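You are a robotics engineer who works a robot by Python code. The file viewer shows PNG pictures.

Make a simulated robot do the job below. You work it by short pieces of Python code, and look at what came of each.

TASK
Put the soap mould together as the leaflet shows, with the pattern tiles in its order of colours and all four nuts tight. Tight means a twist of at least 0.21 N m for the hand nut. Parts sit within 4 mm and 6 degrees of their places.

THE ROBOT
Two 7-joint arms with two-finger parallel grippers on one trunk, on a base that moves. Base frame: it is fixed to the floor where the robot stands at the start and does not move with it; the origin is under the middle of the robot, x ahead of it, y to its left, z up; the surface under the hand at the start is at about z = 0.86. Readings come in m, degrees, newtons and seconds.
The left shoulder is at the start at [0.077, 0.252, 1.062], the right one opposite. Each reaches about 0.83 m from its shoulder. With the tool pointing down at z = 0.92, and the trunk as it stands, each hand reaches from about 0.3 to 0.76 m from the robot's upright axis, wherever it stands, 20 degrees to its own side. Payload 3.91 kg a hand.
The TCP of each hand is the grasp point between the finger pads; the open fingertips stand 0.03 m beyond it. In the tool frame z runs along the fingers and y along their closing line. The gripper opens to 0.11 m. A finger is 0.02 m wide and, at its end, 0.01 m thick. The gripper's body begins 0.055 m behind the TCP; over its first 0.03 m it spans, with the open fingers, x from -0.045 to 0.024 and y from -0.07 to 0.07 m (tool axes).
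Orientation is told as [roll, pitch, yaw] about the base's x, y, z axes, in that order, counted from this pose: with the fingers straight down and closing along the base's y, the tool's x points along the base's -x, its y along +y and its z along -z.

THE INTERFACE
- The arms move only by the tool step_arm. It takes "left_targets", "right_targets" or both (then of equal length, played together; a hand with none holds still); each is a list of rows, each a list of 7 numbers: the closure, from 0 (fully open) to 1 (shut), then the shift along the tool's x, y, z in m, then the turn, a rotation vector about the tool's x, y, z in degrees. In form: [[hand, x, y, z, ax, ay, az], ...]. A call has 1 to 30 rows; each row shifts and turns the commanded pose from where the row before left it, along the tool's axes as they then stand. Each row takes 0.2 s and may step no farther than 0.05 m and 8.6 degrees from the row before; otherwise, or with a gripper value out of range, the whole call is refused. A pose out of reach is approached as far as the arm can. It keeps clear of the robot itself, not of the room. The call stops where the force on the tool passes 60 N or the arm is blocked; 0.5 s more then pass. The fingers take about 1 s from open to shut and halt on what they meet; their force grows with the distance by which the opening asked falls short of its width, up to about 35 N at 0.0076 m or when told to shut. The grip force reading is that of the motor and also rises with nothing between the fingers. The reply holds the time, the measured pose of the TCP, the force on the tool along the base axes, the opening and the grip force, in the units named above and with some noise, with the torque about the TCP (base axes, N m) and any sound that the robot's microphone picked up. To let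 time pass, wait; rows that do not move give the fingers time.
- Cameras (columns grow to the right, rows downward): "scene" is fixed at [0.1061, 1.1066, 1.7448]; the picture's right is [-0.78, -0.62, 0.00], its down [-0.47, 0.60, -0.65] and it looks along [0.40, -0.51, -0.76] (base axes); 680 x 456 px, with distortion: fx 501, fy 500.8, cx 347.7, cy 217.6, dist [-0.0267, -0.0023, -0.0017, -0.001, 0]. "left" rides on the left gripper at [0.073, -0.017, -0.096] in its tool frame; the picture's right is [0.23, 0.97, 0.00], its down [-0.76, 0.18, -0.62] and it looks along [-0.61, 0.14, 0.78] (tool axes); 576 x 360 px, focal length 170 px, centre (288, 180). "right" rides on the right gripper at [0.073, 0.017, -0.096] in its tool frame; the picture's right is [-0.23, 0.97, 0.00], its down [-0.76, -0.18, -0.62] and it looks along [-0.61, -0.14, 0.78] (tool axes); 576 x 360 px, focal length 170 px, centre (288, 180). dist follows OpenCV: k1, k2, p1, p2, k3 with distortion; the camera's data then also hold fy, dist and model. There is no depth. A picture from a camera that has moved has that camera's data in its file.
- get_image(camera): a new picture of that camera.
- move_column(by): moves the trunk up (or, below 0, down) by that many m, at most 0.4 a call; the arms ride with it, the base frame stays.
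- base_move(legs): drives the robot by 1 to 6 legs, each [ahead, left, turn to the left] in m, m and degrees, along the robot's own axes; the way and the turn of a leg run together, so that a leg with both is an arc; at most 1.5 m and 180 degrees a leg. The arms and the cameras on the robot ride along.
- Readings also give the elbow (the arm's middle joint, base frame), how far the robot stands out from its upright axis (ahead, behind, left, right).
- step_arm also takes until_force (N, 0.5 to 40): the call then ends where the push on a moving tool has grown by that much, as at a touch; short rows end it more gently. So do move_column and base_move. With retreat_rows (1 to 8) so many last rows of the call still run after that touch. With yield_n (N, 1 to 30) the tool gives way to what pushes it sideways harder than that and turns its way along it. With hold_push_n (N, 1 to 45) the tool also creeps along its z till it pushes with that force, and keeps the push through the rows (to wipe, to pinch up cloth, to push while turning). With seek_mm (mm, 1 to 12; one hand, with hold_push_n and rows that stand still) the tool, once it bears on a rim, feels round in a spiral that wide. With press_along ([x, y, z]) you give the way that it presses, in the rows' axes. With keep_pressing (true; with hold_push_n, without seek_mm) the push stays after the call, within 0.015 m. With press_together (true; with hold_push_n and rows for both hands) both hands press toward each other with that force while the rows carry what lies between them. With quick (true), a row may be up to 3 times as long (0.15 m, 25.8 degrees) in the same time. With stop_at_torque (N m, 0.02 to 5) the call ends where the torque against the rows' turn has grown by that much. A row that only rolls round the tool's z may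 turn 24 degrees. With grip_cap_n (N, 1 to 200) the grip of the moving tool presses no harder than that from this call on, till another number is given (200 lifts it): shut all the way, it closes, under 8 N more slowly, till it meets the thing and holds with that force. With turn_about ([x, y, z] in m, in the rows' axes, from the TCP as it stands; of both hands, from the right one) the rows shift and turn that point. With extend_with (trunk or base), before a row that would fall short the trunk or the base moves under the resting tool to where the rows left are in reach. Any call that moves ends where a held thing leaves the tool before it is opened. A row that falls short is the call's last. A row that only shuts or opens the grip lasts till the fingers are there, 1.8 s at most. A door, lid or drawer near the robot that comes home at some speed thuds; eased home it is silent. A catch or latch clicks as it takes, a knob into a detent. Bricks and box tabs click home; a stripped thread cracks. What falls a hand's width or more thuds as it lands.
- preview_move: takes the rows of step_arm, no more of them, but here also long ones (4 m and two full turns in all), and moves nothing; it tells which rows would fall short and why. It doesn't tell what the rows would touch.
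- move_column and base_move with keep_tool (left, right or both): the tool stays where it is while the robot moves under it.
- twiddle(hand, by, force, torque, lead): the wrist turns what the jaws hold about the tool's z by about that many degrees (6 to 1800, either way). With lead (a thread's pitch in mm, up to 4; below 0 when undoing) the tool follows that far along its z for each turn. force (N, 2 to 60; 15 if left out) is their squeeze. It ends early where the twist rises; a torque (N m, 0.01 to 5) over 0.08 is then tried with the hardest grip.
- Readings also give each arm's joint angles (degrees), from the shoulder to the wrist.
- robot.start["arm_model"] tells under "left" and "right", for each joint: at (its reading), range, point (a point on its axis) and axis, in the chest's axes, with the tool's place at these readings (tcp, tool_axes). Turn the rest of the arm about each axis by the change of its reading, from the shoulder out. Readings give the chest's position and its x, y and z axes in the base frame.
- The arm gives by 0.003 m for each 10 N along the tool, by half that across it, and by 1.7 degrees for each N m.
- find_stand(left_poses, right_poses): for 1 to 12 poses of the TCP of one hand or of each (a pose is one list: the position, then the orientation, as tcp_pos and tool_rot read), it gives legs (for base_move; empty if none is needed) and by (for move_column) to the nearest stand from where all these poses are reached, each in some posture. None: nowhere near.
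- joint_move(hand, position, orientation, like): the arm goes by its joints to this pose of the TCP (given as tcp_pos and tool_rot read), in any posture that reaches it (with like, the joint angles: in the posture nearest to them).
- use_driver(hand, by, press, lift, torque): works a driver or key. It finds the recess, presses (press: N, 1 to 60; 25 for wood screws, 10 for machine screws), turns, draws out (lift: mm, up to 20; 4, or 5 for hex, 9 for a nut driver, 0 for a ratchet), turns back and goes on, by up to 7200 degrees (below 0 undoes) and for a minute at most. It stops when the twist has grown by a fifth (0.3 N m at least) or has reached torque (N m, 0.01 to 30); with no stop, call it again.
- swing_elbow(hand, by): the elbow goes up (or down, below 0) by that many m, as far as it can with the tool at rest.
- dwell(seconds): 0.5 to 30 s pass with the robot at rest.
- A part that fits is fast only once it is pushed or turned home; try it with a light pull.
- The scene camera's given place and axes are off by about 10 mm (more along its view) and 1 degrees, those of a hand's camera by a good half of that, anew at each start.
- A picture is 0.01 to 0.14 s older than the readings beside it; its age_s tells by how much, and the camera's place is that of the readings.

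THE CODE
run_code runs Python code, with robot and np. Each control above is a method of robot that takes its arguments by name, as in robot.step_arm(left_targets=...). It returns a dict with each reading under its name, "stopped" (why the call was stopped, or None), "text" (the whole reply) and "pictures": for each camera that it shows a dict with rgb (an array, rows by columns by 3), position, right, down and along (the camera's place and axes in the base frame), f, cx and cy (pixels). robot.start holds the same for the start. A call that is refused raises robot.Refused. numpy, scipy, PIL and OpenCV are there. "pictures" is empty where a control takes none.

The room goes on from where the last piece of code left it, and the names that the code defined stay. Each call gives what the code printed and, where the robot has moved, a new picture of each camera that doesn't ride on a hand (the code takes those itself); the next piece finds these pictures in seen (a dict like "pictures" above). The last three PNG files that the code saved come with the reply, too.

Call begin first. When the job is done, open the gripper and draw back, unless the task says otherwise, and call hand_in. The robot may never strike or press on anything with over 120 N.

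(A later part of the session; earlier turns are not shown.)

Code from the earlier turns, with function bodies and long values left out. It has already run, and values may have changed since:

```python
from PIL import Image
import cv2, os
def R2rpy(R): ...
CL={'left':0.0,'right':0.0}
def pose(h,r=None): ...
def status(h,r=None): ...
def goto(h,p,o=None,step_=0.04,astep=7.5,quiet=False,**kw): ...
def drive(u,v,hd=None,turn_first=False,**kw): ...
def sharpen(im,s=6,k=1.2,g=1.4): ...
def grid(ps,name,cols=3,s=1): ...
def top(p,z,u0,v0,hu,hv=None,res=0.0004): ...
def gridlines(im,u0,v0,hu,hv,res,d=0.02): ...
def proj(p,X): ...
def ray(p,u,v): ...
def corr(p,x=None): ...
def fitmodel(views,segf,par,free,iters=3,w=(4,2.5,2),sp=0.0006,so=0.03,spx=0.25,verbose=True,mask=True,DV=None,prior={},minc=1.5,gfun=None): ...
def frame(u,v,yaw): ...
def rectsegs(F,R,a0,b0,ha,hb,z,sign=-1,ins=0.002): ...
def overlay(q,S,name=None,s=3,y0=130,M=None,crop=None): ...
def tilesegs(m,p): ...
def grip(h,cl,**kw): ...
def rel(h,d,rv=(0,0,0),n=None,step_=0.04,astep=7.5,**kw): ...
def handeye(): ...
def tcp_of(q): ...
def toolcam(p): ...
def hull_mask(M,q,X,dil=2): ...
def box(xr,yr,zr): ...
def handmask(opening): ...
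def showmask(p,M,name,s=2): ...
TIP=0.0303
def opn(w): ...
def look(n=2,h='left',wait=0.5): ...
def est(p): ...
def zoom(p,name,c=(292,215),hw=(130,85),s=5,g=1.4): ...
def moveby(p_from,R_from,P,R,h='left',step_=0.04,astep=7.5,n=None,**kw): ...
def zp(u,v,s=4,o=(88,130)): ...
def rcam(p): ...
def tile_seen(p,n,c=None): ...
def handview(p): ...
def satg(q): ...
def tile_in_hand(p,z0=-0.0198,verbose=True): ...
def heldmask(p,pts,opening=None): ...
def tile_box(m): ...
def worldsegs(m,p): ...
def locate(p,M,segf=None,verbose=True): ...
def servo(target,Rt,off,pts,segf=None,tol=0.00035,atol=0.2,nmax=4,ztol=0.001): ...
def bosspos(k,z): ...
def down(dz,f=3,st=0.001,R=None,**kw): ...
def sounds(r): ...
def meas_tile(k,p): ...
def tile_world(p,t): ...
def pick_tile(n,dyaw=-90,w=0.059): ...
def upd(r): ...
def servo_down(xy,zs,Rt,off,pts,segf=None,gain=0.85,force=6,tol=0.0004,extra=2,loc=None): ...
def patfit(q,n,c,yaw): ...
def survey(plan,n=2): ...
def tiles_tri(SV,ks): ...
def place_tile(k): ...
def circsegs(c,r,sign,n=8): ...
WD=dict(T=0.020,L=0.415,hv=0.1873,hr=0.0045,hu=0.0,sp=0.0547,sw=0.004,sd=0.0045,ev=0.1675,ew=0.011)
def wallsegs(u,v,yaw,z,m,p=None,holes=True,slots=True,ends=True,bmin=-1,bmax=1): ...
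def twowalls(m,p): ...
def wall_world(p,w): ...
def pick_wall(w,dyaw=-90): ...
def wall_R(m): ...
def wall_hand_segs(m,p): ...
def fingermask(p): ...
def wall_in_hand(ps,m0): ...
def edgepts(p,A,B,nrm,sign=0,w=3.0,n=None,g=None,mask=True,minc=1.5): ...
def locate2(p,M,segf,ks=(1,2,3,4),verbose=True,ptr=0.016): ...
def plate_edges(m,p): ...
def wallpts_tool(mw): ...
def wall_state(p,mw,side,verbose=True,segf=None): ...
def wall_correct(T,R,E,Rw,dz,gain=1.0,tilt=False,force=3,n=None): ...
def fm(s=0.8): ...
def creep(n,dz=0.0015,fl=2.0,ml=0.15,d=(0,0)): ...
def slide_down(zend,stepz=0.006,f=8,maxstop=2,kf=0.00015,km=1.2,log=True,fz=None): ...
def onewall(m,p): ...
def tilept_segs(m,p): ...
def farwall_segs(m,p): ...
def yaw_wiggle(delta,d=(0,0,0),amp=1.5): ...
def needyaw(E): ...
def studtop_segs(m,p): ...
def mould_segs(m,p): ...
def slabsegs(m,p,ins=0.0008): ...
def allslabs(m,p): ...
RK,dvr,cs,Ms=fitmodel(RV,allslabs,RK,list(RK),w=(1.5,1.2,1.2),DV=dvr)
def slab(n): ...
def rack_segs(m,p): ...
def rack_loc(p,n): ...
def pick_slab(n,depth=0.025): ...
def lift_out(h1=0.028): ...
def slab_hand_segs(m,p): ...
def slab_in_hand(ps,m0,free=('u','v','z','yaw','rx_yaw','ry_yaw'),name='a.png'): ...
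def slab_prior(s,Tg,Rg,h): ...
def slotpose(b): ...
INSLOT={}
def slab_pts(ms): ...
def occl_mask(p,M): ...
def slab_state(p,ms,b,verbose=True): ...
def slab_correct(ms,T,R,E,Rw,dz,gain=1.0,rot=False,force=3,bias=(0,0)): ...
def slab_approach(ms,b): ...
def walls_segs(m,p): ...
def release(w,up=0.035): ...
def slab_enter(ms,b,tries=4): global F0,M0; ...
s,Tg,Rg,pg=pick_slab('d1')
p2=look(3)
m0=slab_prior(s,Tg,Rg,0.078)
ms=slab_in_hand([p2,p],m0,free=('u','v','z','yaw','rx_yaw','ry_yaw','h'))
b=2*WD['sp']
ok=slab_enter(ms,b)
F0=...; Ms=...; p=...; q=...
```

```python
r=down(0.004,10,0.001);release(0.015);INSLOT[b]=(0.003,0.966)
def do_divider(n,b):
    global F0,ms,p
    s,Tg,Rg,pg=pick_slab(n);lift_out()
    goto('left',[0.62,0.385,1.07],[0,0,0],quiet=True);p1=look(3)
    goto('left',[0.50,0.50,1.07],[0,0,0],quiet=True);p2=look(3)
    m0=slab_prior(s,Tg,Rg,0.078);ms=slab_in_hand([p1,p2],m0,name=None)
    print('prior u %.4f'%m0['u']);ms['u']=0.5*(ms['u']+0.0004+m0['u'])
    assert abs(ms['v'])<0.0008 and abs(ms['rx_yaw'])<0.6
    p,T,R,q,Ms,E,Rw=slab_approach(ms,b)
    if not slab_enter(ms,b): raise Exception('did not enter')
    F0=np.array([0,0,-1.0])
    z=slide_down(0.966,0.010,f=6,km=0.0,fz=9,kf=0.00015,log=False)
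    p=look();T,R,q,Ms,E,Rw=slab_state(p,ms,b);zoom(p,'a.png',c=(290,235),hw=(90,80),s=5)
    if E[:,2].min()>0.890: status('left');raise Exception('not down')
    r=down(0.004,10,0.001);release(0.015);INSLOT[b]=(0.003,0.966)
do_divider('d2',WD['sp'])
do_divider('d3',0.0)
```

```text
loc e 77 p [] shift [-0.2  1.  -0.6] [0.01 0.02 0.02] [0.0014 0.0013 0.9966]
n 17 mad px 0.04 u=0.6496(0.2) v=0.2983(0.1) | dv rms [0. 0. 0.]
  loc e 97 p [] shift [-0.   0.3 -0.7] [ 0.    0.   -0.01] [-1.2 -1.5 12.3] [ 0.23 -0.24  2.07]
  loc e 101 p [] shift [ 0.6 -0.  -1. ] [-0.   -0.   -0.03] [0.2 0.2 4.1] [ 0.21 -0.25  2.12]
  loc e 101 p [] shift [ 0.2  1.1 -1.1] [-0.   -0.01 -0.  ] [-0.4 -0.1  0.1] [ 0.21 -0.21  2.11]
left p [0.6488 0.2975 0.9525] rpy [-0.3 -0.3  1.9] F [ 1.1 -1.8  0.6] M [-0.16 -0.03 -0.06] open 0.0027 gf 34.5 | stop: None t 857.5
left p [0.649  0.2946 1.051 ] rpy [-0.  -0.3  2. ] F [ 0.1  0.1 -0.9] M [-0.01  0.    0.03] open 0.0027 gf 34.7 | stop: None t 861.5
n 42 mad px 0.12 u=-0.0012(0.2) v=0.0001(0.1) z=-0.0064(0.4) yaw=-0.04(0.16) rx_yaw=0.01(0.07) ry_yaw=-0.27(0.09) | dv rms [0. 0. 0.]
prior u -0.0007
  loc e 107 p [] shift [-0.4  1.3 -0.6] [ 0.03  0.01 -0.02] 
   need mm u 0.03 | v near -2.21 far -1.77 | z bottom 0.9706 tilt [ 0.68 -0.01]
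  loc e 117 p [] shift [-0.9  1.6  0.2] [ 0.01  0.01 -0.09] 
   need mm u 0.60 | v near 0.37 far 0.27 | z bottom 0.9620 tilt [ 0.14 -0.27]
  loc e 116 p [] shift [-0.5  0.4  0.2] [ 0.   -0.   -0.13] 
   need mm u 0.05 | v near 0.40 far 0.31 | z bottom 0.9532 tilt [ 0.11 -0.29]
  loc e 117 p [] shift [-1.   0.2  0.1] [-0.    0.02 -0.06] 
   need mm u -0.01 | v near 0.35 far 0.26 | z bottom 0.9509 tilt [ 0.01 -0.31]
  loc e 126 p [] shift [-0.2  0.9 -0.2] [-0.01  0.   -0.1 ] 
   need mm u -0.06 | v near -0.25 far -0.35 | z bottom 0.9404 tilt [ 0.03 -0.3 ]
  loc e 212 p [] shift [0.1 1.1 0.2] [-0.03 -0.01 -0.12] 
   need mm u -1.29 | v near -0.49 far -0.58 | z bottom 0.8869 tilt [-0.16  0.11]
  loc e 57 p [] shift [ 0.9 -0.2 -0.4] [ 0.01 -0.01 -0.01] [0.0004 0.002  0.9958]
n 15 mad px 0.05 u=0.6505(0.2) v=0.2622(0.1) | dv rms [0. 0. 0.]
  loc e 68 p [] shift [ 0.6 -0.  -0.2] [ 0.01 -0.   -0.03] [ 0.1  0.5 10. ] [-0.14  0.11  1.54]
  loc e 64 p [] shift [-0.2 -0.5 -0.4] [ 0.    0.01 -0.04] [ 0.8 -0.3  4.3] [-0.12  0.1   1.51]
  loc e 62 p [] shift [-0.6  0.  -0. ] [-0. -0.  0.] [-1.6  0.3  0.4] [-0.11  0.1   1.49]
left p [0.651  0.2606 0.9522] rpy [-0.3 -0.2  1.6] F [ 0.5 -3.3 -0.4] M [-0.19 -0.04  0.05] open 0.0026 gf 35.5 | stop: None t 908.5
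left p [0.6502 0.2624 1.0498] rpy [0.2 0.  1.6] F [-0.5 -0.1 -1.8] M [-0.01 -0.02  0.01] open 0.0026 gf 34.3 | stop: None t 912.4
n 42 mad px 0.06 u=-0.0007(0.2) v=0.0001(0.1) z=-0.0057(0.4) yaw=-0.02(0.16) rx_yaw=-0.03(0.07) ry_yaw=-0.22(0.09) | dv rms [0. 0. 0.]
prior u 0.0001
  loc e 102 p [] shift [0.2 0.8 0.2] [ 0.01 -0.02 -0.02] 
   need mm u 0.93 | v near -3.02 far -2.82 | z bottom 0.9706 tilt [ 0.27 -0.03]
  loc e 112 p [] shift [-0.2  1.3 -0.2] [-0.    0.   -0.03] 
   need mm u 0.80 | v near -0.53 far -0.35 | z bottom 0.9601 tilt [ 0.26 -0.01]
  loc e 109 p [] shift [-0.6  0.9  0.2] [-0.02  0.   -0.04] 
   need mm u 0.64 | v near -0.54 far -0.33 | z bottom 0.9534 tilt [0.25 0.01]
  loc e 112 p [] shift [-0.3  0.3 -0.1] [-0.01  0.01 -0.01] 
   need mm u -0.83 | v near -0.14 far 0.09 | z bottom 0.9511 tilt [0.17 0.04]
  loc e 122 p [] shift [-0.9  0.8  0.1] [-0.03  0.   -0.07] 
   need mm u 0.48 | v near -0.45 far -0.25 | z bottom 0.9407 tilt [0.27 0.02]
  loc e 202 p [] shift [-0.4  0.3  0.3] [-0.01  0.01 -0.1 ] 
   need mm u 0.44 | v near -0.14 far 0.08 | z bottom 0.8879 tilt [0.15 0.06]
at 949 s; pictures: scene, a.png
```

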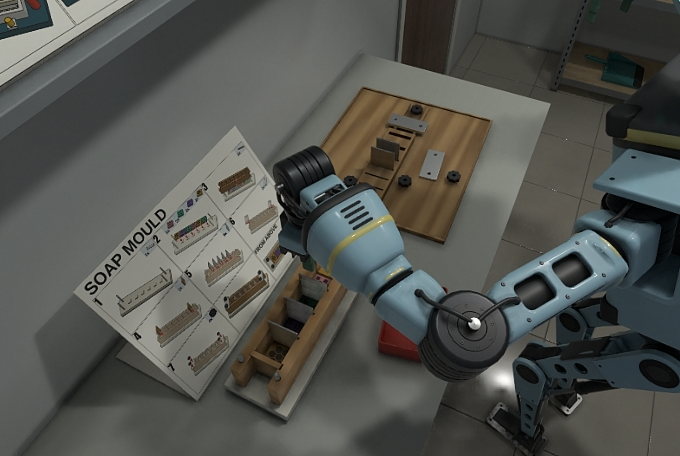

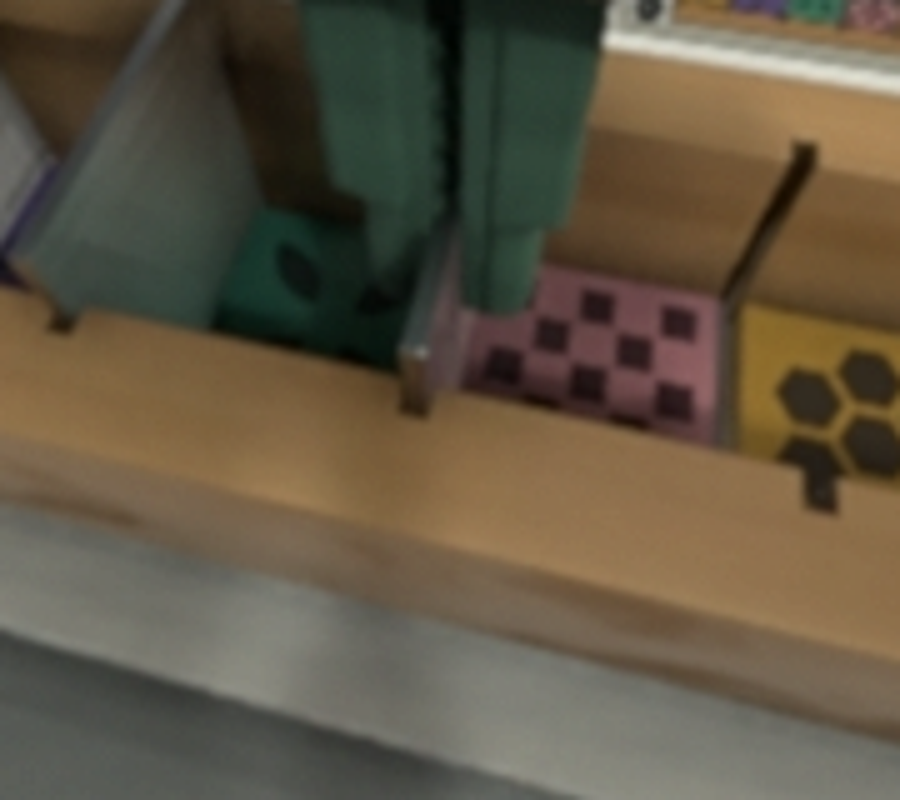

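```python
RK['d4v']-=0.0000
do_divider('d4',-WD['sp'])
do_divider('d5',-2*WD['sp'])
```

```text
loc e 35 p [] shift [ 0.5 -0.1 -0.9] [-0.   -0.   -0.01] [-0.0001  0.0019  0.9966]
n 15 mad px 0.06 u=0.6518(0.2) v=0.2262(0.1) | dv rms [0. 0. 0.]
  loc e 41 p [] shift [ 0.1  0.8 -0.3] [ 0.01  0.   -0.03] [-0.4 -0.3 12.4] [-0.04 -0.12  1.39]
  loc e 35 p [] shift [ 0.6  0.4 -0.4] [ 0.01 -0.01 -0.03] [ 1.  -0.8  4.1] [-0.04 -0.15  1.34]
  loc e 37 p [] shift [-0.2 -0.1 -0.1] [ 0.    0.   -0.01] [ 0.5  0.6 -0.2] [-0.06 -0.15  1.35]
left p [0.6522 0.2258 0.9513] rpy [-0.1 -0.1  1.7] F [ 1.3 -1.8  0. ] M [-0.17 -0.08  0.09] open 0.0025 gf 35.1 | stop: None t 959.4
left p [0.6514 0.2253 1.0501] rpy [0.2 0.  1.5] F [ 0.7 -0.1 -1.5] M [ 0.02 -0.02 -0.01] open 0.0025 gf 34.9 | stop: None t 963.4
n 43 mad px 0.09 u=0.0000(0.2) v=0.0001(0.1) z=-0.0057(0.4) yaw=-0.01(0.16) rx_yaw=-0.06(0.07) ry_yaw=-0.10(0.09) | dv rms [0. 0. 0.]
prior u 0.0001
  loc e 77 p [] shift [-0.4  0.9 -0.3] [ 0.03  0.01 -0.05] 
   need mm u -0.64 | v near -1.81 far -1.43 | z bottom 0.9711 tilt [-0.06  0.19]
  loc e 80 p [] shift [0.1 1.2 0.1] [ 0.02 -0.01 -0.03] 
   need mm u 0.05 | v near -0.64 far -0.79 | z bottom 0.9595 tilt [-0.11  0.21]
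  loc e 79 p [] shift [-0.3  0.4  0.2] [ 0.    0.01 -0.02] 
   need mm u 0.62 | v near -0.13 far -0.29 | z bottom 0.9547 tilt [-0.16  0.17]
  loc e 79 p [] shift [ 0.8  0.6 -0.2] [ 0.01 -0.    0.01] 
   need mm u 0.52 | v near -0.08 far -0.20 | z bottom 0.9506 tilt [-0.14  0.25]
  loc e 86 p [] shift [-0.2  1.2 -0.1] [ 0.02  0.01 -0.01] 
   need mm u -0.06 | v near 0.18 far 0.05 | z bottom 0.9401 tilt [-0.12  0.17]
  loc e 189 p [] shift [-0.2  1.6  0.4] [ 0.04  0.05 -0.07] 
   need mm u 0.60 | v near -0.15 far -0.26 | z bottom 0.8877 tilt [-0.11  0.21]
  loc e 20 p [] shift [ 0.5 -0.7 -0.3] [-0.01 -0.   -0.01] [-0.0005 -0.0012  0.996 ]
n 20 mad px 0.14 u=0.6526(0.2) v=0.1902(0.1) | dv rms [0. 0. 0.]
  loc e 20 p [] shift [-0.2 -0.9 -0.4] [-0.01  0.01 -0.02] [ 1.3  1.1 12.2] [-0.25  0.15  1.63]
  loc e 17 p [] shift [-0.5 -0.7  0.1] [-0.01  0.   -0.01] [-1.1  0.4  4.5] [-0.25  0.11  1.65]
  loc e 17 p [] shift [-1.3 -1.3  0. ] [-0.01  0.    0.  ] [ 0.7 -0.5  0.2] [-0.29  0.06  1.59]
left p [0.6547 0.1895 0.9518] rpy [-0.1  0.4  1.8] F [ 0.  -2.7  0.1] M [-0.19  0.    0.08] open 0.0027 gf 34.2 | stop: None t 1010.5
left p [0.6531 0.1902 1.0488] rpy [-0.1  0.4  1.8] F [ 0.   0.  -2.1] M [ 0.02 -0.   -0.01] open 0.0027 gf 35.0 | stop: None t 1014.4
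n 42 mad px 0.09 u=0.0013(0.2) v=0.0001(0.1) z=-0.0056(0.4) yaw=0.03(0.16) rx_yaw=0.03(0.07) ry_yaw=0.35(0.09) | dv rms [0. 0. 0.]
prior u 0.0019
  loc e 52 p [] shift [-0.2  0.8  0.1] [0.01 0.   0.01] 
   need mm u 0.49 | v near -1.66 far -1.29 | z bottom 0.9698 tilt [-0.17 -0.24]
  loc e 54 p [] shift [-0.3  0.8 -0.1] [ 0.01  0.01 -0.  ] 
   need mm u -0.36 | v near -0.33 far -0.47 | z bottom 0.9597 tilt [-0.13 -0.19]
  loc e 56 p [] shift [0.3 1.1 0.3] [ 0.01 -0.01  0.02] 
   need mm u -0.01 | v near 0.28 far 0.12 | z bottom 0.9533 tilt [-0.17 -0.22]
  loc e 54 p [] shift [-0.6  0.9 -0.1] [0.01 0.01 0.01] 
   need mm u -0.09 | v near 0.12 far -0.04 | z bottom 0.9508 tilt [-0.14 -0.18]
  loc e 58 p [] shift [-0.2  0.5 -0.4] [0.   0.02 0.  ] 
   need mm u 0.25 | v near -0.32 far -0.50 | z bottom 0.9410 tilt [-0.15 -0.22]
  loc e 73 p [] shift [-0.   1.1  0.5] [-0.01 -0.03  0.  ] 
   need mm u -0.11 | v near -0.66 far -0.82 | z bottom 0.8868 tilt [-0.08 -0.16]
at 1052 s; pictures: scene, a.png
```

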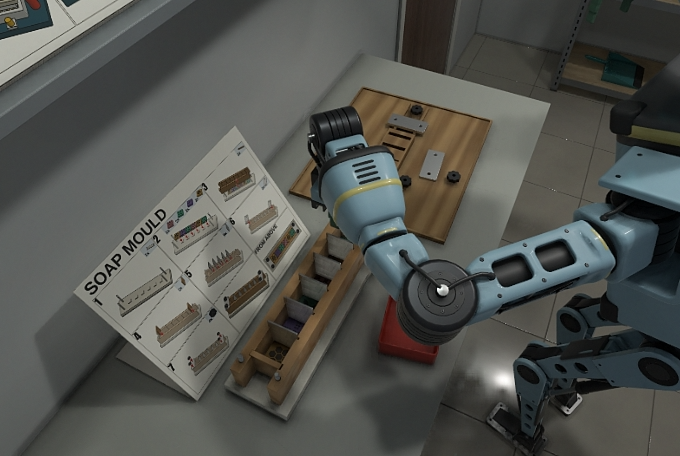

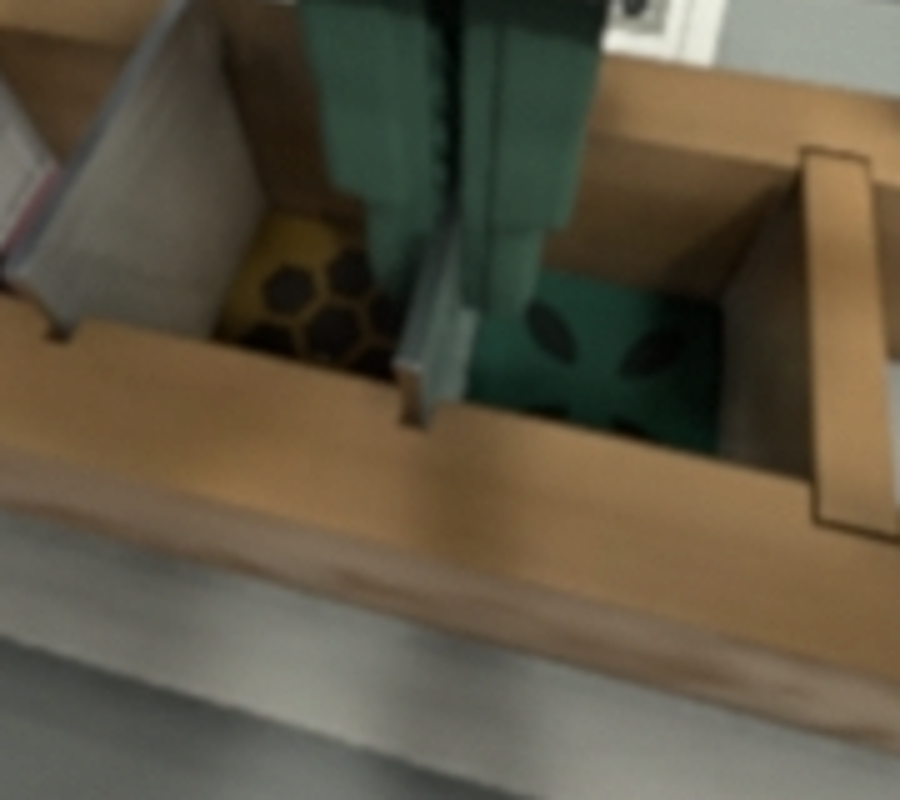

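```python
CL['left']=0
goto('left',[0.60,0.40,1.04],[0,0,0],quiet=True)
drive(0.02,0.05,None)
NV=survey([([0.70,0.28,0.99],[0,0,0]),([0.70,0.24,0.98],[0,0,-90]),([0.58,0.20,0.98],[0,0,-90]),([0.54,0.12,0.98],[0,0,-90]),([0.65,0.00,0.98],[0,0,-90]),([0.67,-0.02,0.98],[0,0,0]),([0.60,0.03,0.99],[0,0,0]),([0.55,0.16,0.98],[0,0,0]),([0.49,0.17,0.97],[0,0,0]),([0.58,0.18,0.99],[0,0,60])],3)
grid(NV,'b.png')
ims=[gridlines(sharpen(top(corr(NV[i]),0.880,0.60,0.14,0.145,0.22,0.0004),4,0.7,1.5),0.60,0.14,0.145,0.22,0.0004) for i in (2,7)]
Image.fromarray(np.vstack(ims)).save('a.png')
```

```text
base [  0.019   0.046 -21.3  ] None dt 2.1 [0.538, 0.28, 0.599, 0.625]
at 1077 s; pictures: scene, b.png, a.png
```

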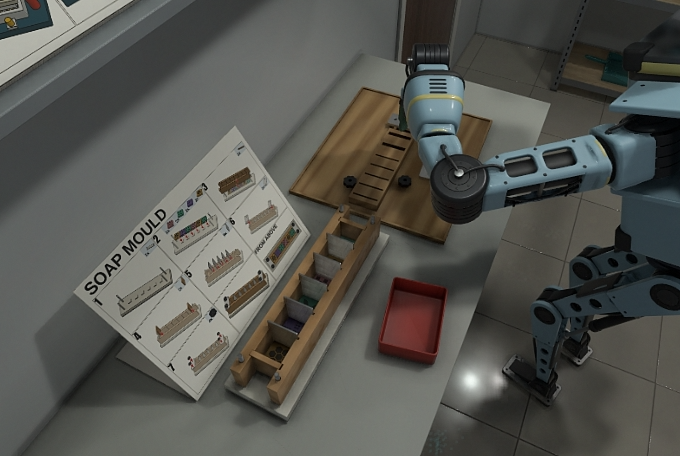

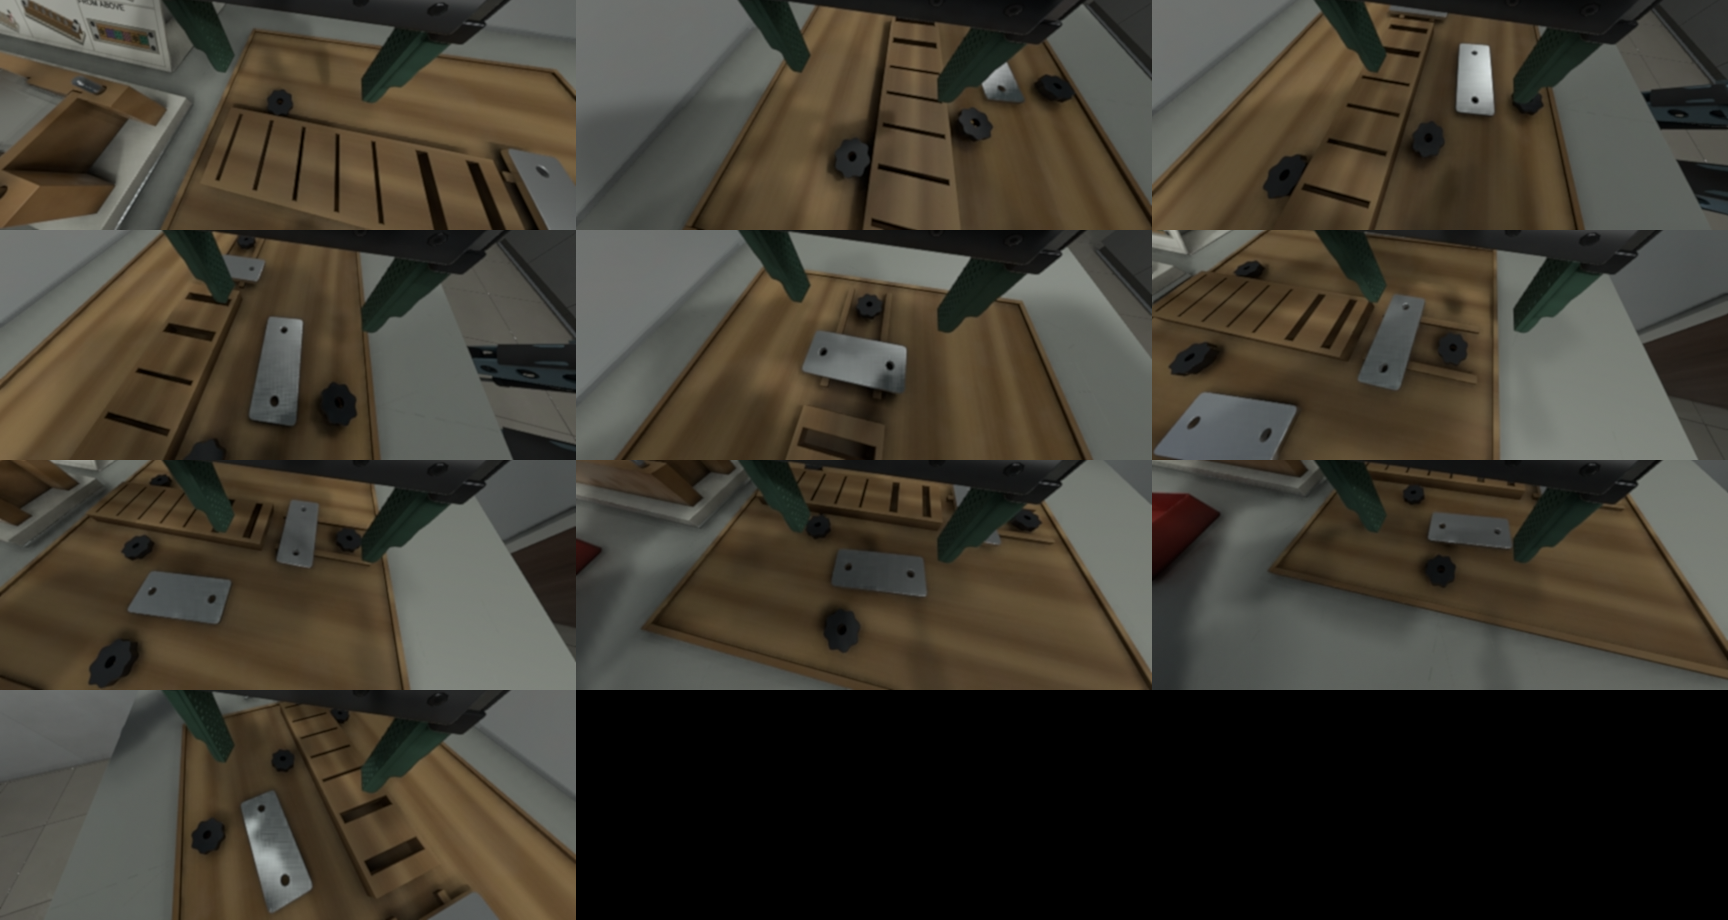

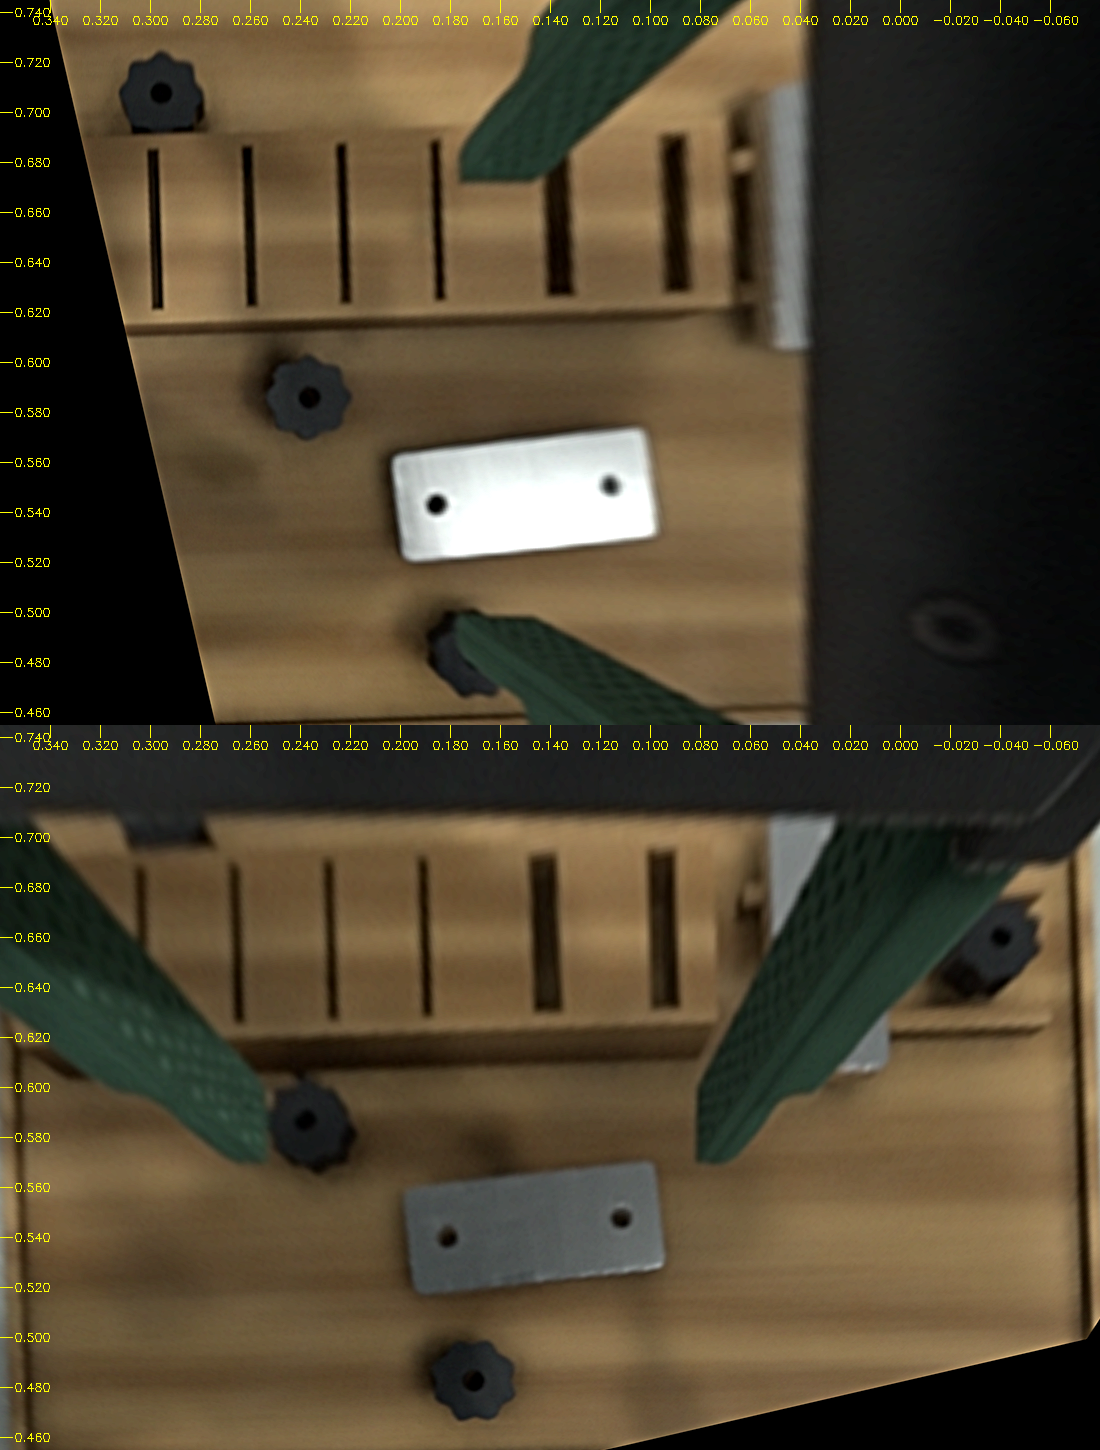

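```python
def strapsegs(m,p):
    F,R=frame(m['u'],m['v'],m['yaw'])
    return rectsegs(F,R,0,0,m['L']/2,m['W']/2,m['z'],0,0.005)+circsegs(F(m['hs'],0,m['z']),m['hr'],0)+circsegs(F(-m['hs'],0,m['z']),m['hr'],0)
SD=dict(L=0.102,W=0.042,hs=0.036,hr=0.0045)
def twostraps(m,p): return sum([strapsegs(dict(m,u=m[f'u{i}'],v=m[f'v{i}'],z=m[f'z{i}'],yaw=m[f'yaw{i}']),p) for i in(1,2)],[])
SP=dict(SD,u1=0.5465,v1=0.1475,z1=0.874,yaw1=96.0,u2=0.657,v2=0.030,z2=0.882,yaw2=1.9)
SP,dvs,cs,Ms=fitmodel(NV,twostraps,SP,['u1','v1','z1','yaw1','u2','v2','z2','yaw2'],w=(5,3,2))
SP,dvs,cs,Ms=fitmodel(NV,twostraps,SP,list(SP),w=(2,1.5,1.5),DV=dvs);NC=cs
a=overlay(cs[3],twostraps(SP,cs[3]),M=Ms[3],s=6,crop=(220,205,380,345));b_=overlay(cs[4],twostraps(SP,cs[4]),M=Ms[4],s=6,crop=(205,180,345,320))
Image.fromarray(np.hstack([a,b_])).save('a.png')
def crop_at(q,X,h=32,s=8,g=2.2):
    u,v=proj(q,X)[0].round().astype(int);im=np.pad(q['rgb'],((h,h),(h,h),(0,0)))[v:v+2*h,u:u+2*h][::-1,::-1]
    return cv2.resize(np.clip(im*g,0,255).astype(np.uint8),None,fx=s,fy=s,interpolation=cv2.INTER_CUBIC)
N0={'n1':[0.4835,0.1705,0.882],'n2':[0.586,0.2375,0.882],'n3':[0.707,0.2955,0.882],'n4':[0.656,-0.036,0.882]}
Image.fromarray(np.vstack([np.hstack([crop_at(cs[i],N0[n]) for i,n in row]) for row in ([(7,'n1'),(6,'n1'),(1,'n1')],[(1,'n2'),(5,'n2'),(1,'n3')])])).save('b.png')
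```

```text
n 663 mad px 0.30 u1=0.5464(0.2) v1=0.1468(0.2) z1=0.8780(0.2) yaw1=96.34(0.04) u2=0.6554(0.2) v2=0.0329(0.2) z2=0.8861(0.2) yaw2=1.84(0.06) | dv rms [1.44 1.65 0.68]
n 667 mad px 0.09 L=0.1039(0.2) W=0.0438(0.1) hs=0.0360(0.1) hr=0.0045(0.0) u1=0.5462(0.2) v1=0.1470(0.2) z1=0.8742(0.4) yaw1=96.31(0.03) u2=0.6574(0.3) v2=0.0306(0.3) z2=0.8826(0.4) yaw2=1.78(0.05) | dv rms [0.3  0.28 0.54]
at 1077 s; pictures: a.png, b.png
```

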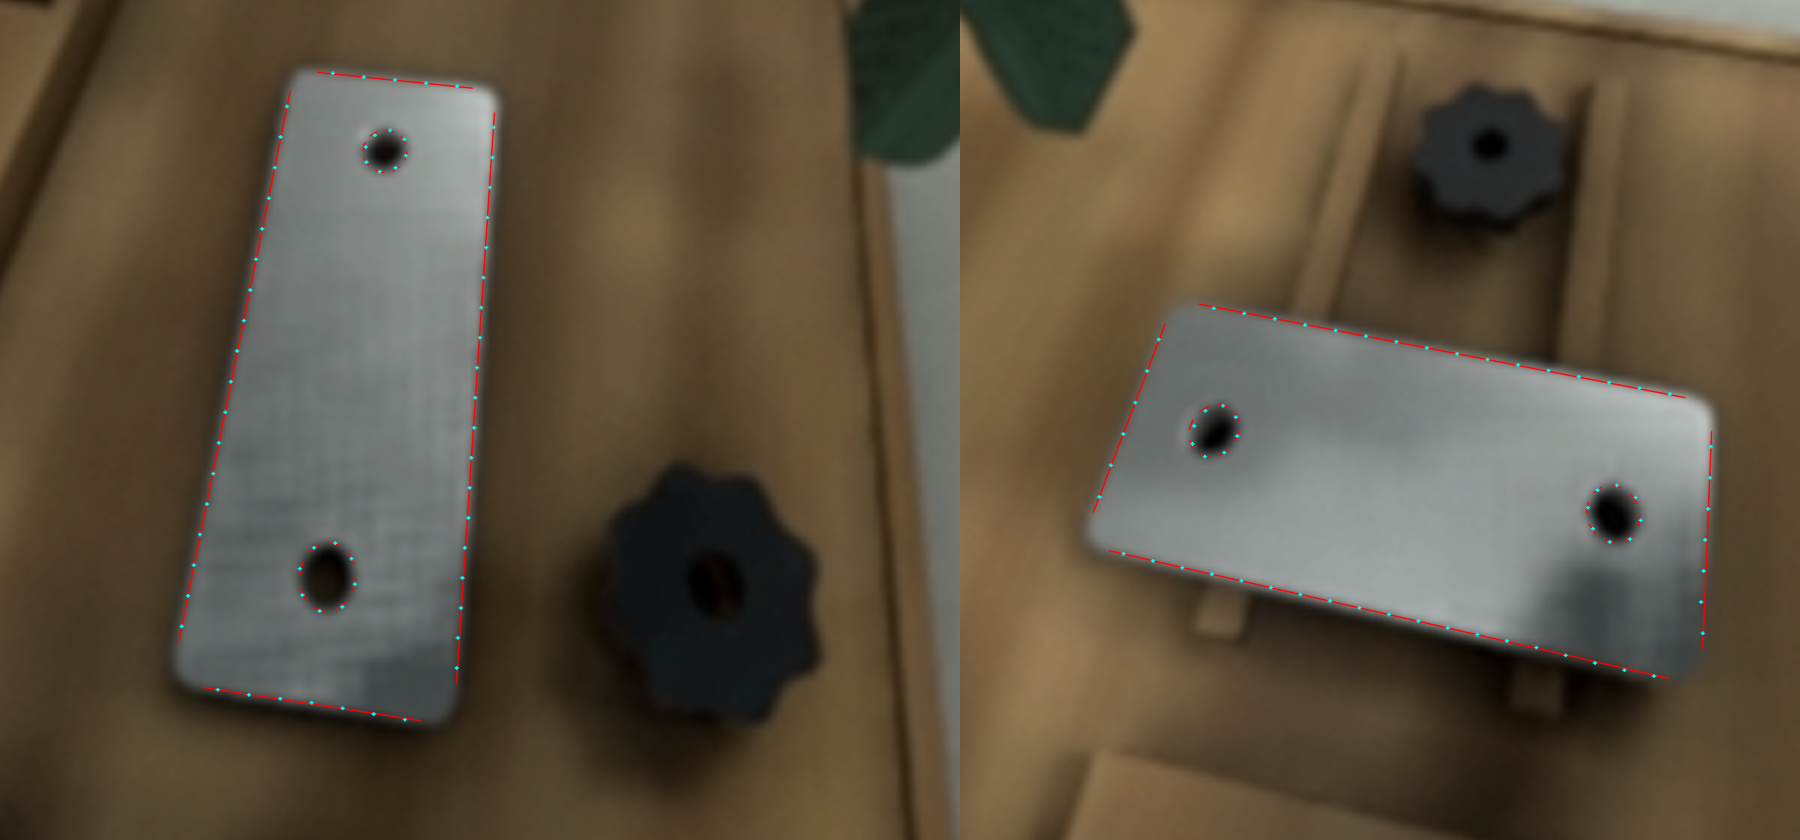

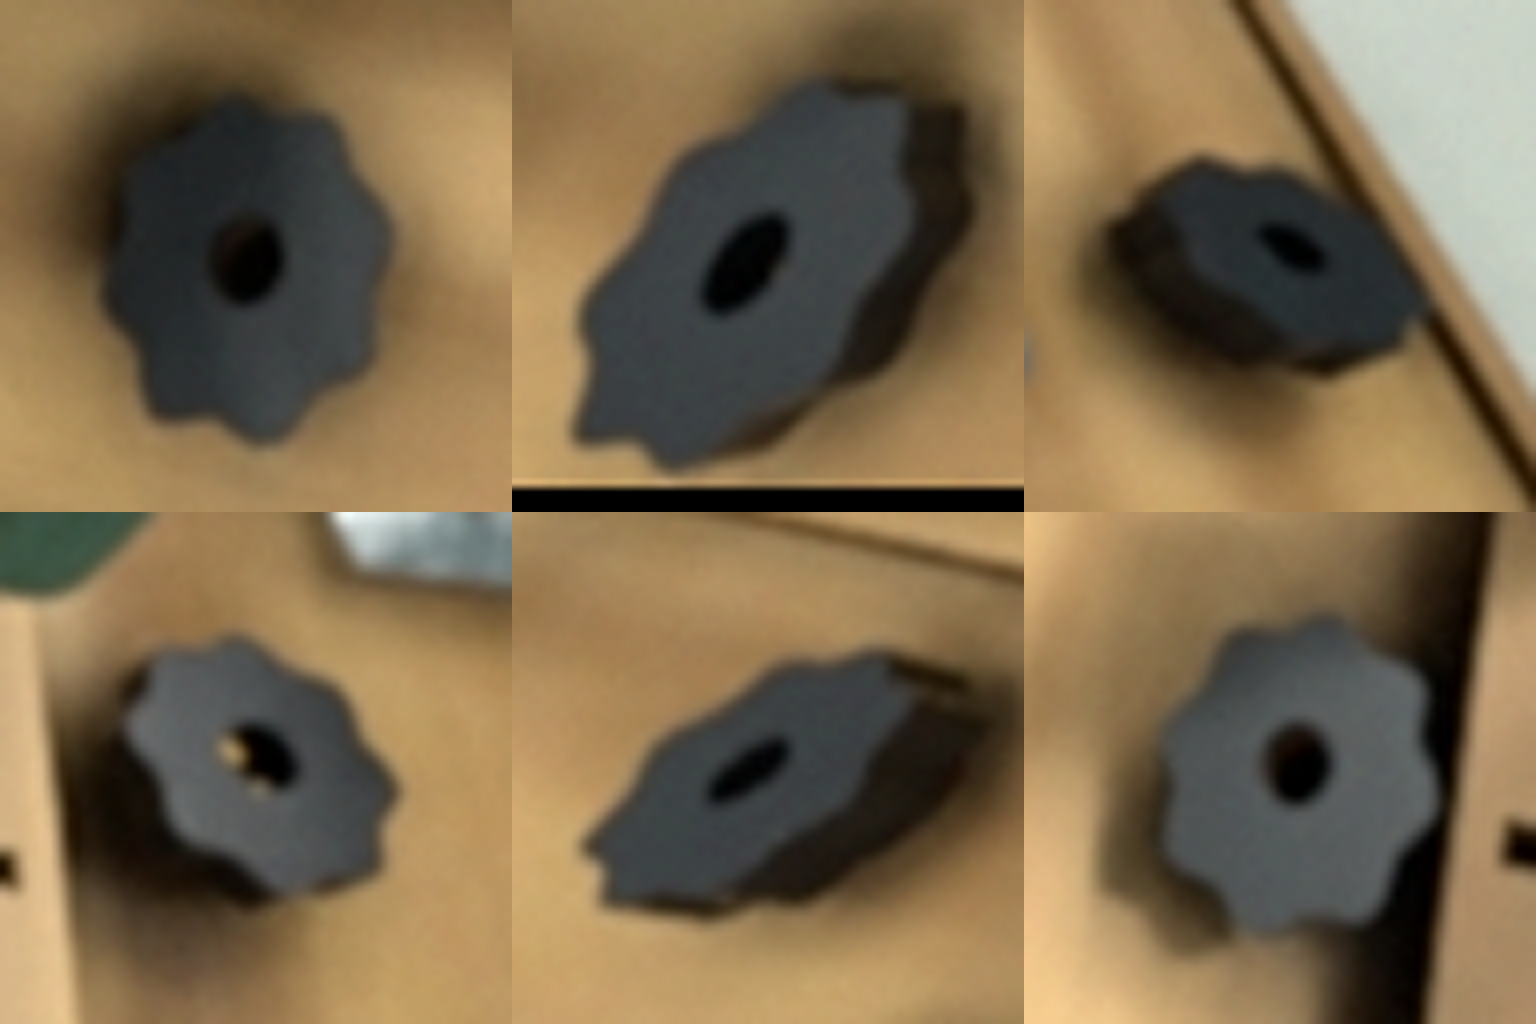

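```python
for k_ in SD: SD[k_]=SP[k_]
def strap_world(p,s):
    q=dict(corr(p));q.pop('hand',None)
    m,_,_,Mm=fitmodel([q],strapsegs,s,['u','v','yaw'],w=(4,2,1.5),sp=1e-7,so=1e-5,mask=handmask(p['open']),verbose=False)
    T,R=tcp_of(q);return m,T,R,Mm[0],q
def pick_strap(i,dyaw,floor=False):
    s=dict(SD,u=SP[f'u{i}'],v=SP[f'v{i}'],z=SP[f'z{i}'],yaw=SP[f'yaw{i}']);o=[0,0,s['yaw']+dyaw];CL['left']=opn(0.052)
    zg=s['z']-0.0055+TIP
    goto('left',[s['u'],s['v'],1.0],o,quiet=True)
    goto('left',[s['u'],s['v'],zg+0.028],o,step_=0.025,quiet=True)
    p=look();m,T,R,Ms,q=strap_world(p,s);print('seen off',np.round([(m['u']-s['u'])*1e3,(m['v']-s['v'])*1e3,m['yaw']-s['yaw']],2),len(Ms))
    overlay(q,strapsegs(m,q),'a.png',M=Ms,s=5,crop=(170,140,420,330))
    assert len(Ms)>35 and abs(m['u']-s['u'])<0.003 and abs(m['v']-s['v'])<0.003
    for z in (zg+0.012,zg+0.003):
        r=moveby(T,R,[m['u'],m['v'],z],o if z>zg+0.01 else R,step_=0.004,until_force=4)
        if r['stopped']: status('left');raise Exception('touch')
        p=look();m,T,R,Ms,q=strap_world(p,m);print(np.round((T-[m['u'],m['v'],zg])*1e3,1),np.round(R2rpy(R),2),round(m['yaw'],2))
    if floor:
        r=down(0.007,3,0.001);print(r['stopped'],pose('left')[0]);rel('left',[0,0,0.0007],n=1)
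    else:
        r=moveby(T,R,[m['u'],m['v'],zg],R,step_=0.002,until_force=4)
    r=grip('left',1.0);status('left')
    assert 0.040<r['left_opening']<0.046
    p=look();T,R=est(p);return s,T,R
def strap_hand_segs(m,p):
    S=strapsegs(dict(SD,u=0,v=0,z=0,yaw=0),p);Rw=wall_R(m);t=np.array([m['u'],m['v'],m['z']]);out=[]
    L=SD['L']/2;W=SD['W']/2
    S=S[:2]+S[4:]+[(np.array([a0,s*W,0]),np.array([a1,s*W,0]),np.array([0,s,0.]),0) for s in(-1,1) for a0,a1 in[(0.014,L-0.005),(-L+0.005,-0.014)]]
    return [(Rw@s[0]+t,Rw@s[1]+t,Rw@s[2],s[3]) for s in S]
def strap_in_hand(ps,m0,name='b.png'):
    qs=[handview(p) for p in ps]
    m,_,c,M=fitmodel(qs,strap_hand_segs,m0,['u','v','z','yaw','rx_yaw','ry_yaw'],w=(3,2,1.2),sp=1e-7,so=1e-5,mask=fingermask(ps[0]),prior={'z':0.001,'u':0.001,'v':0.0005,'yaw':0.5,'rx_yaw':1,'ry_yaw':1},minc=1.0)
    if name: overlay(c[0],strap_hand_segs(m,c[0]),name,s=7,M=M[0],crop=(215,140,375,310))
    return m
s,Tg,Rg=pick_strap(2,0)
rel('left',[0,0,0.015],step_=0.004);rel('left',[0,0,0.08],step_=0.02);print(fm())
p=look(3);mst=strap_in_hand([p],dict(u=0.,v=0.,z=s['z']-Tg[2],yaw=0.,rx_yaw=0.,ry_yaw=0.))
```

```text
seen off [ 0.09 -0.27 -0.02] 65
[-0.4  2.  11.8] [-0.27  0.11  1.78] 1.73
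[ 0.8 -0.5  3.3] [-0.27  0.08  1.82] 1.83
left p [0.6567 0.0309 0.9075] rpy [-0.3  0.1  1.8] F [-0.4 -0.4  0. ] M [-0.01  0.01  0.02] open 0.0432 gf 34.7 | stop: None t 1085.5
(array([-0.4454,  0.3027, -0.5   ]), array([ 0.0586, -0.0129,  0.01  ]))
n 51 mad px 0.08 u=-0.0008(0.1) v=0.0002(0.1) z=-0.0253(0.2) yaw=-0.07(0.07) rx_yaw=-0.25(0.66) ry_yaw=0.93(0.22) | dv rms [0. 0. 0.]
at 1090 s; pictures: scene, a.png, b.png
```

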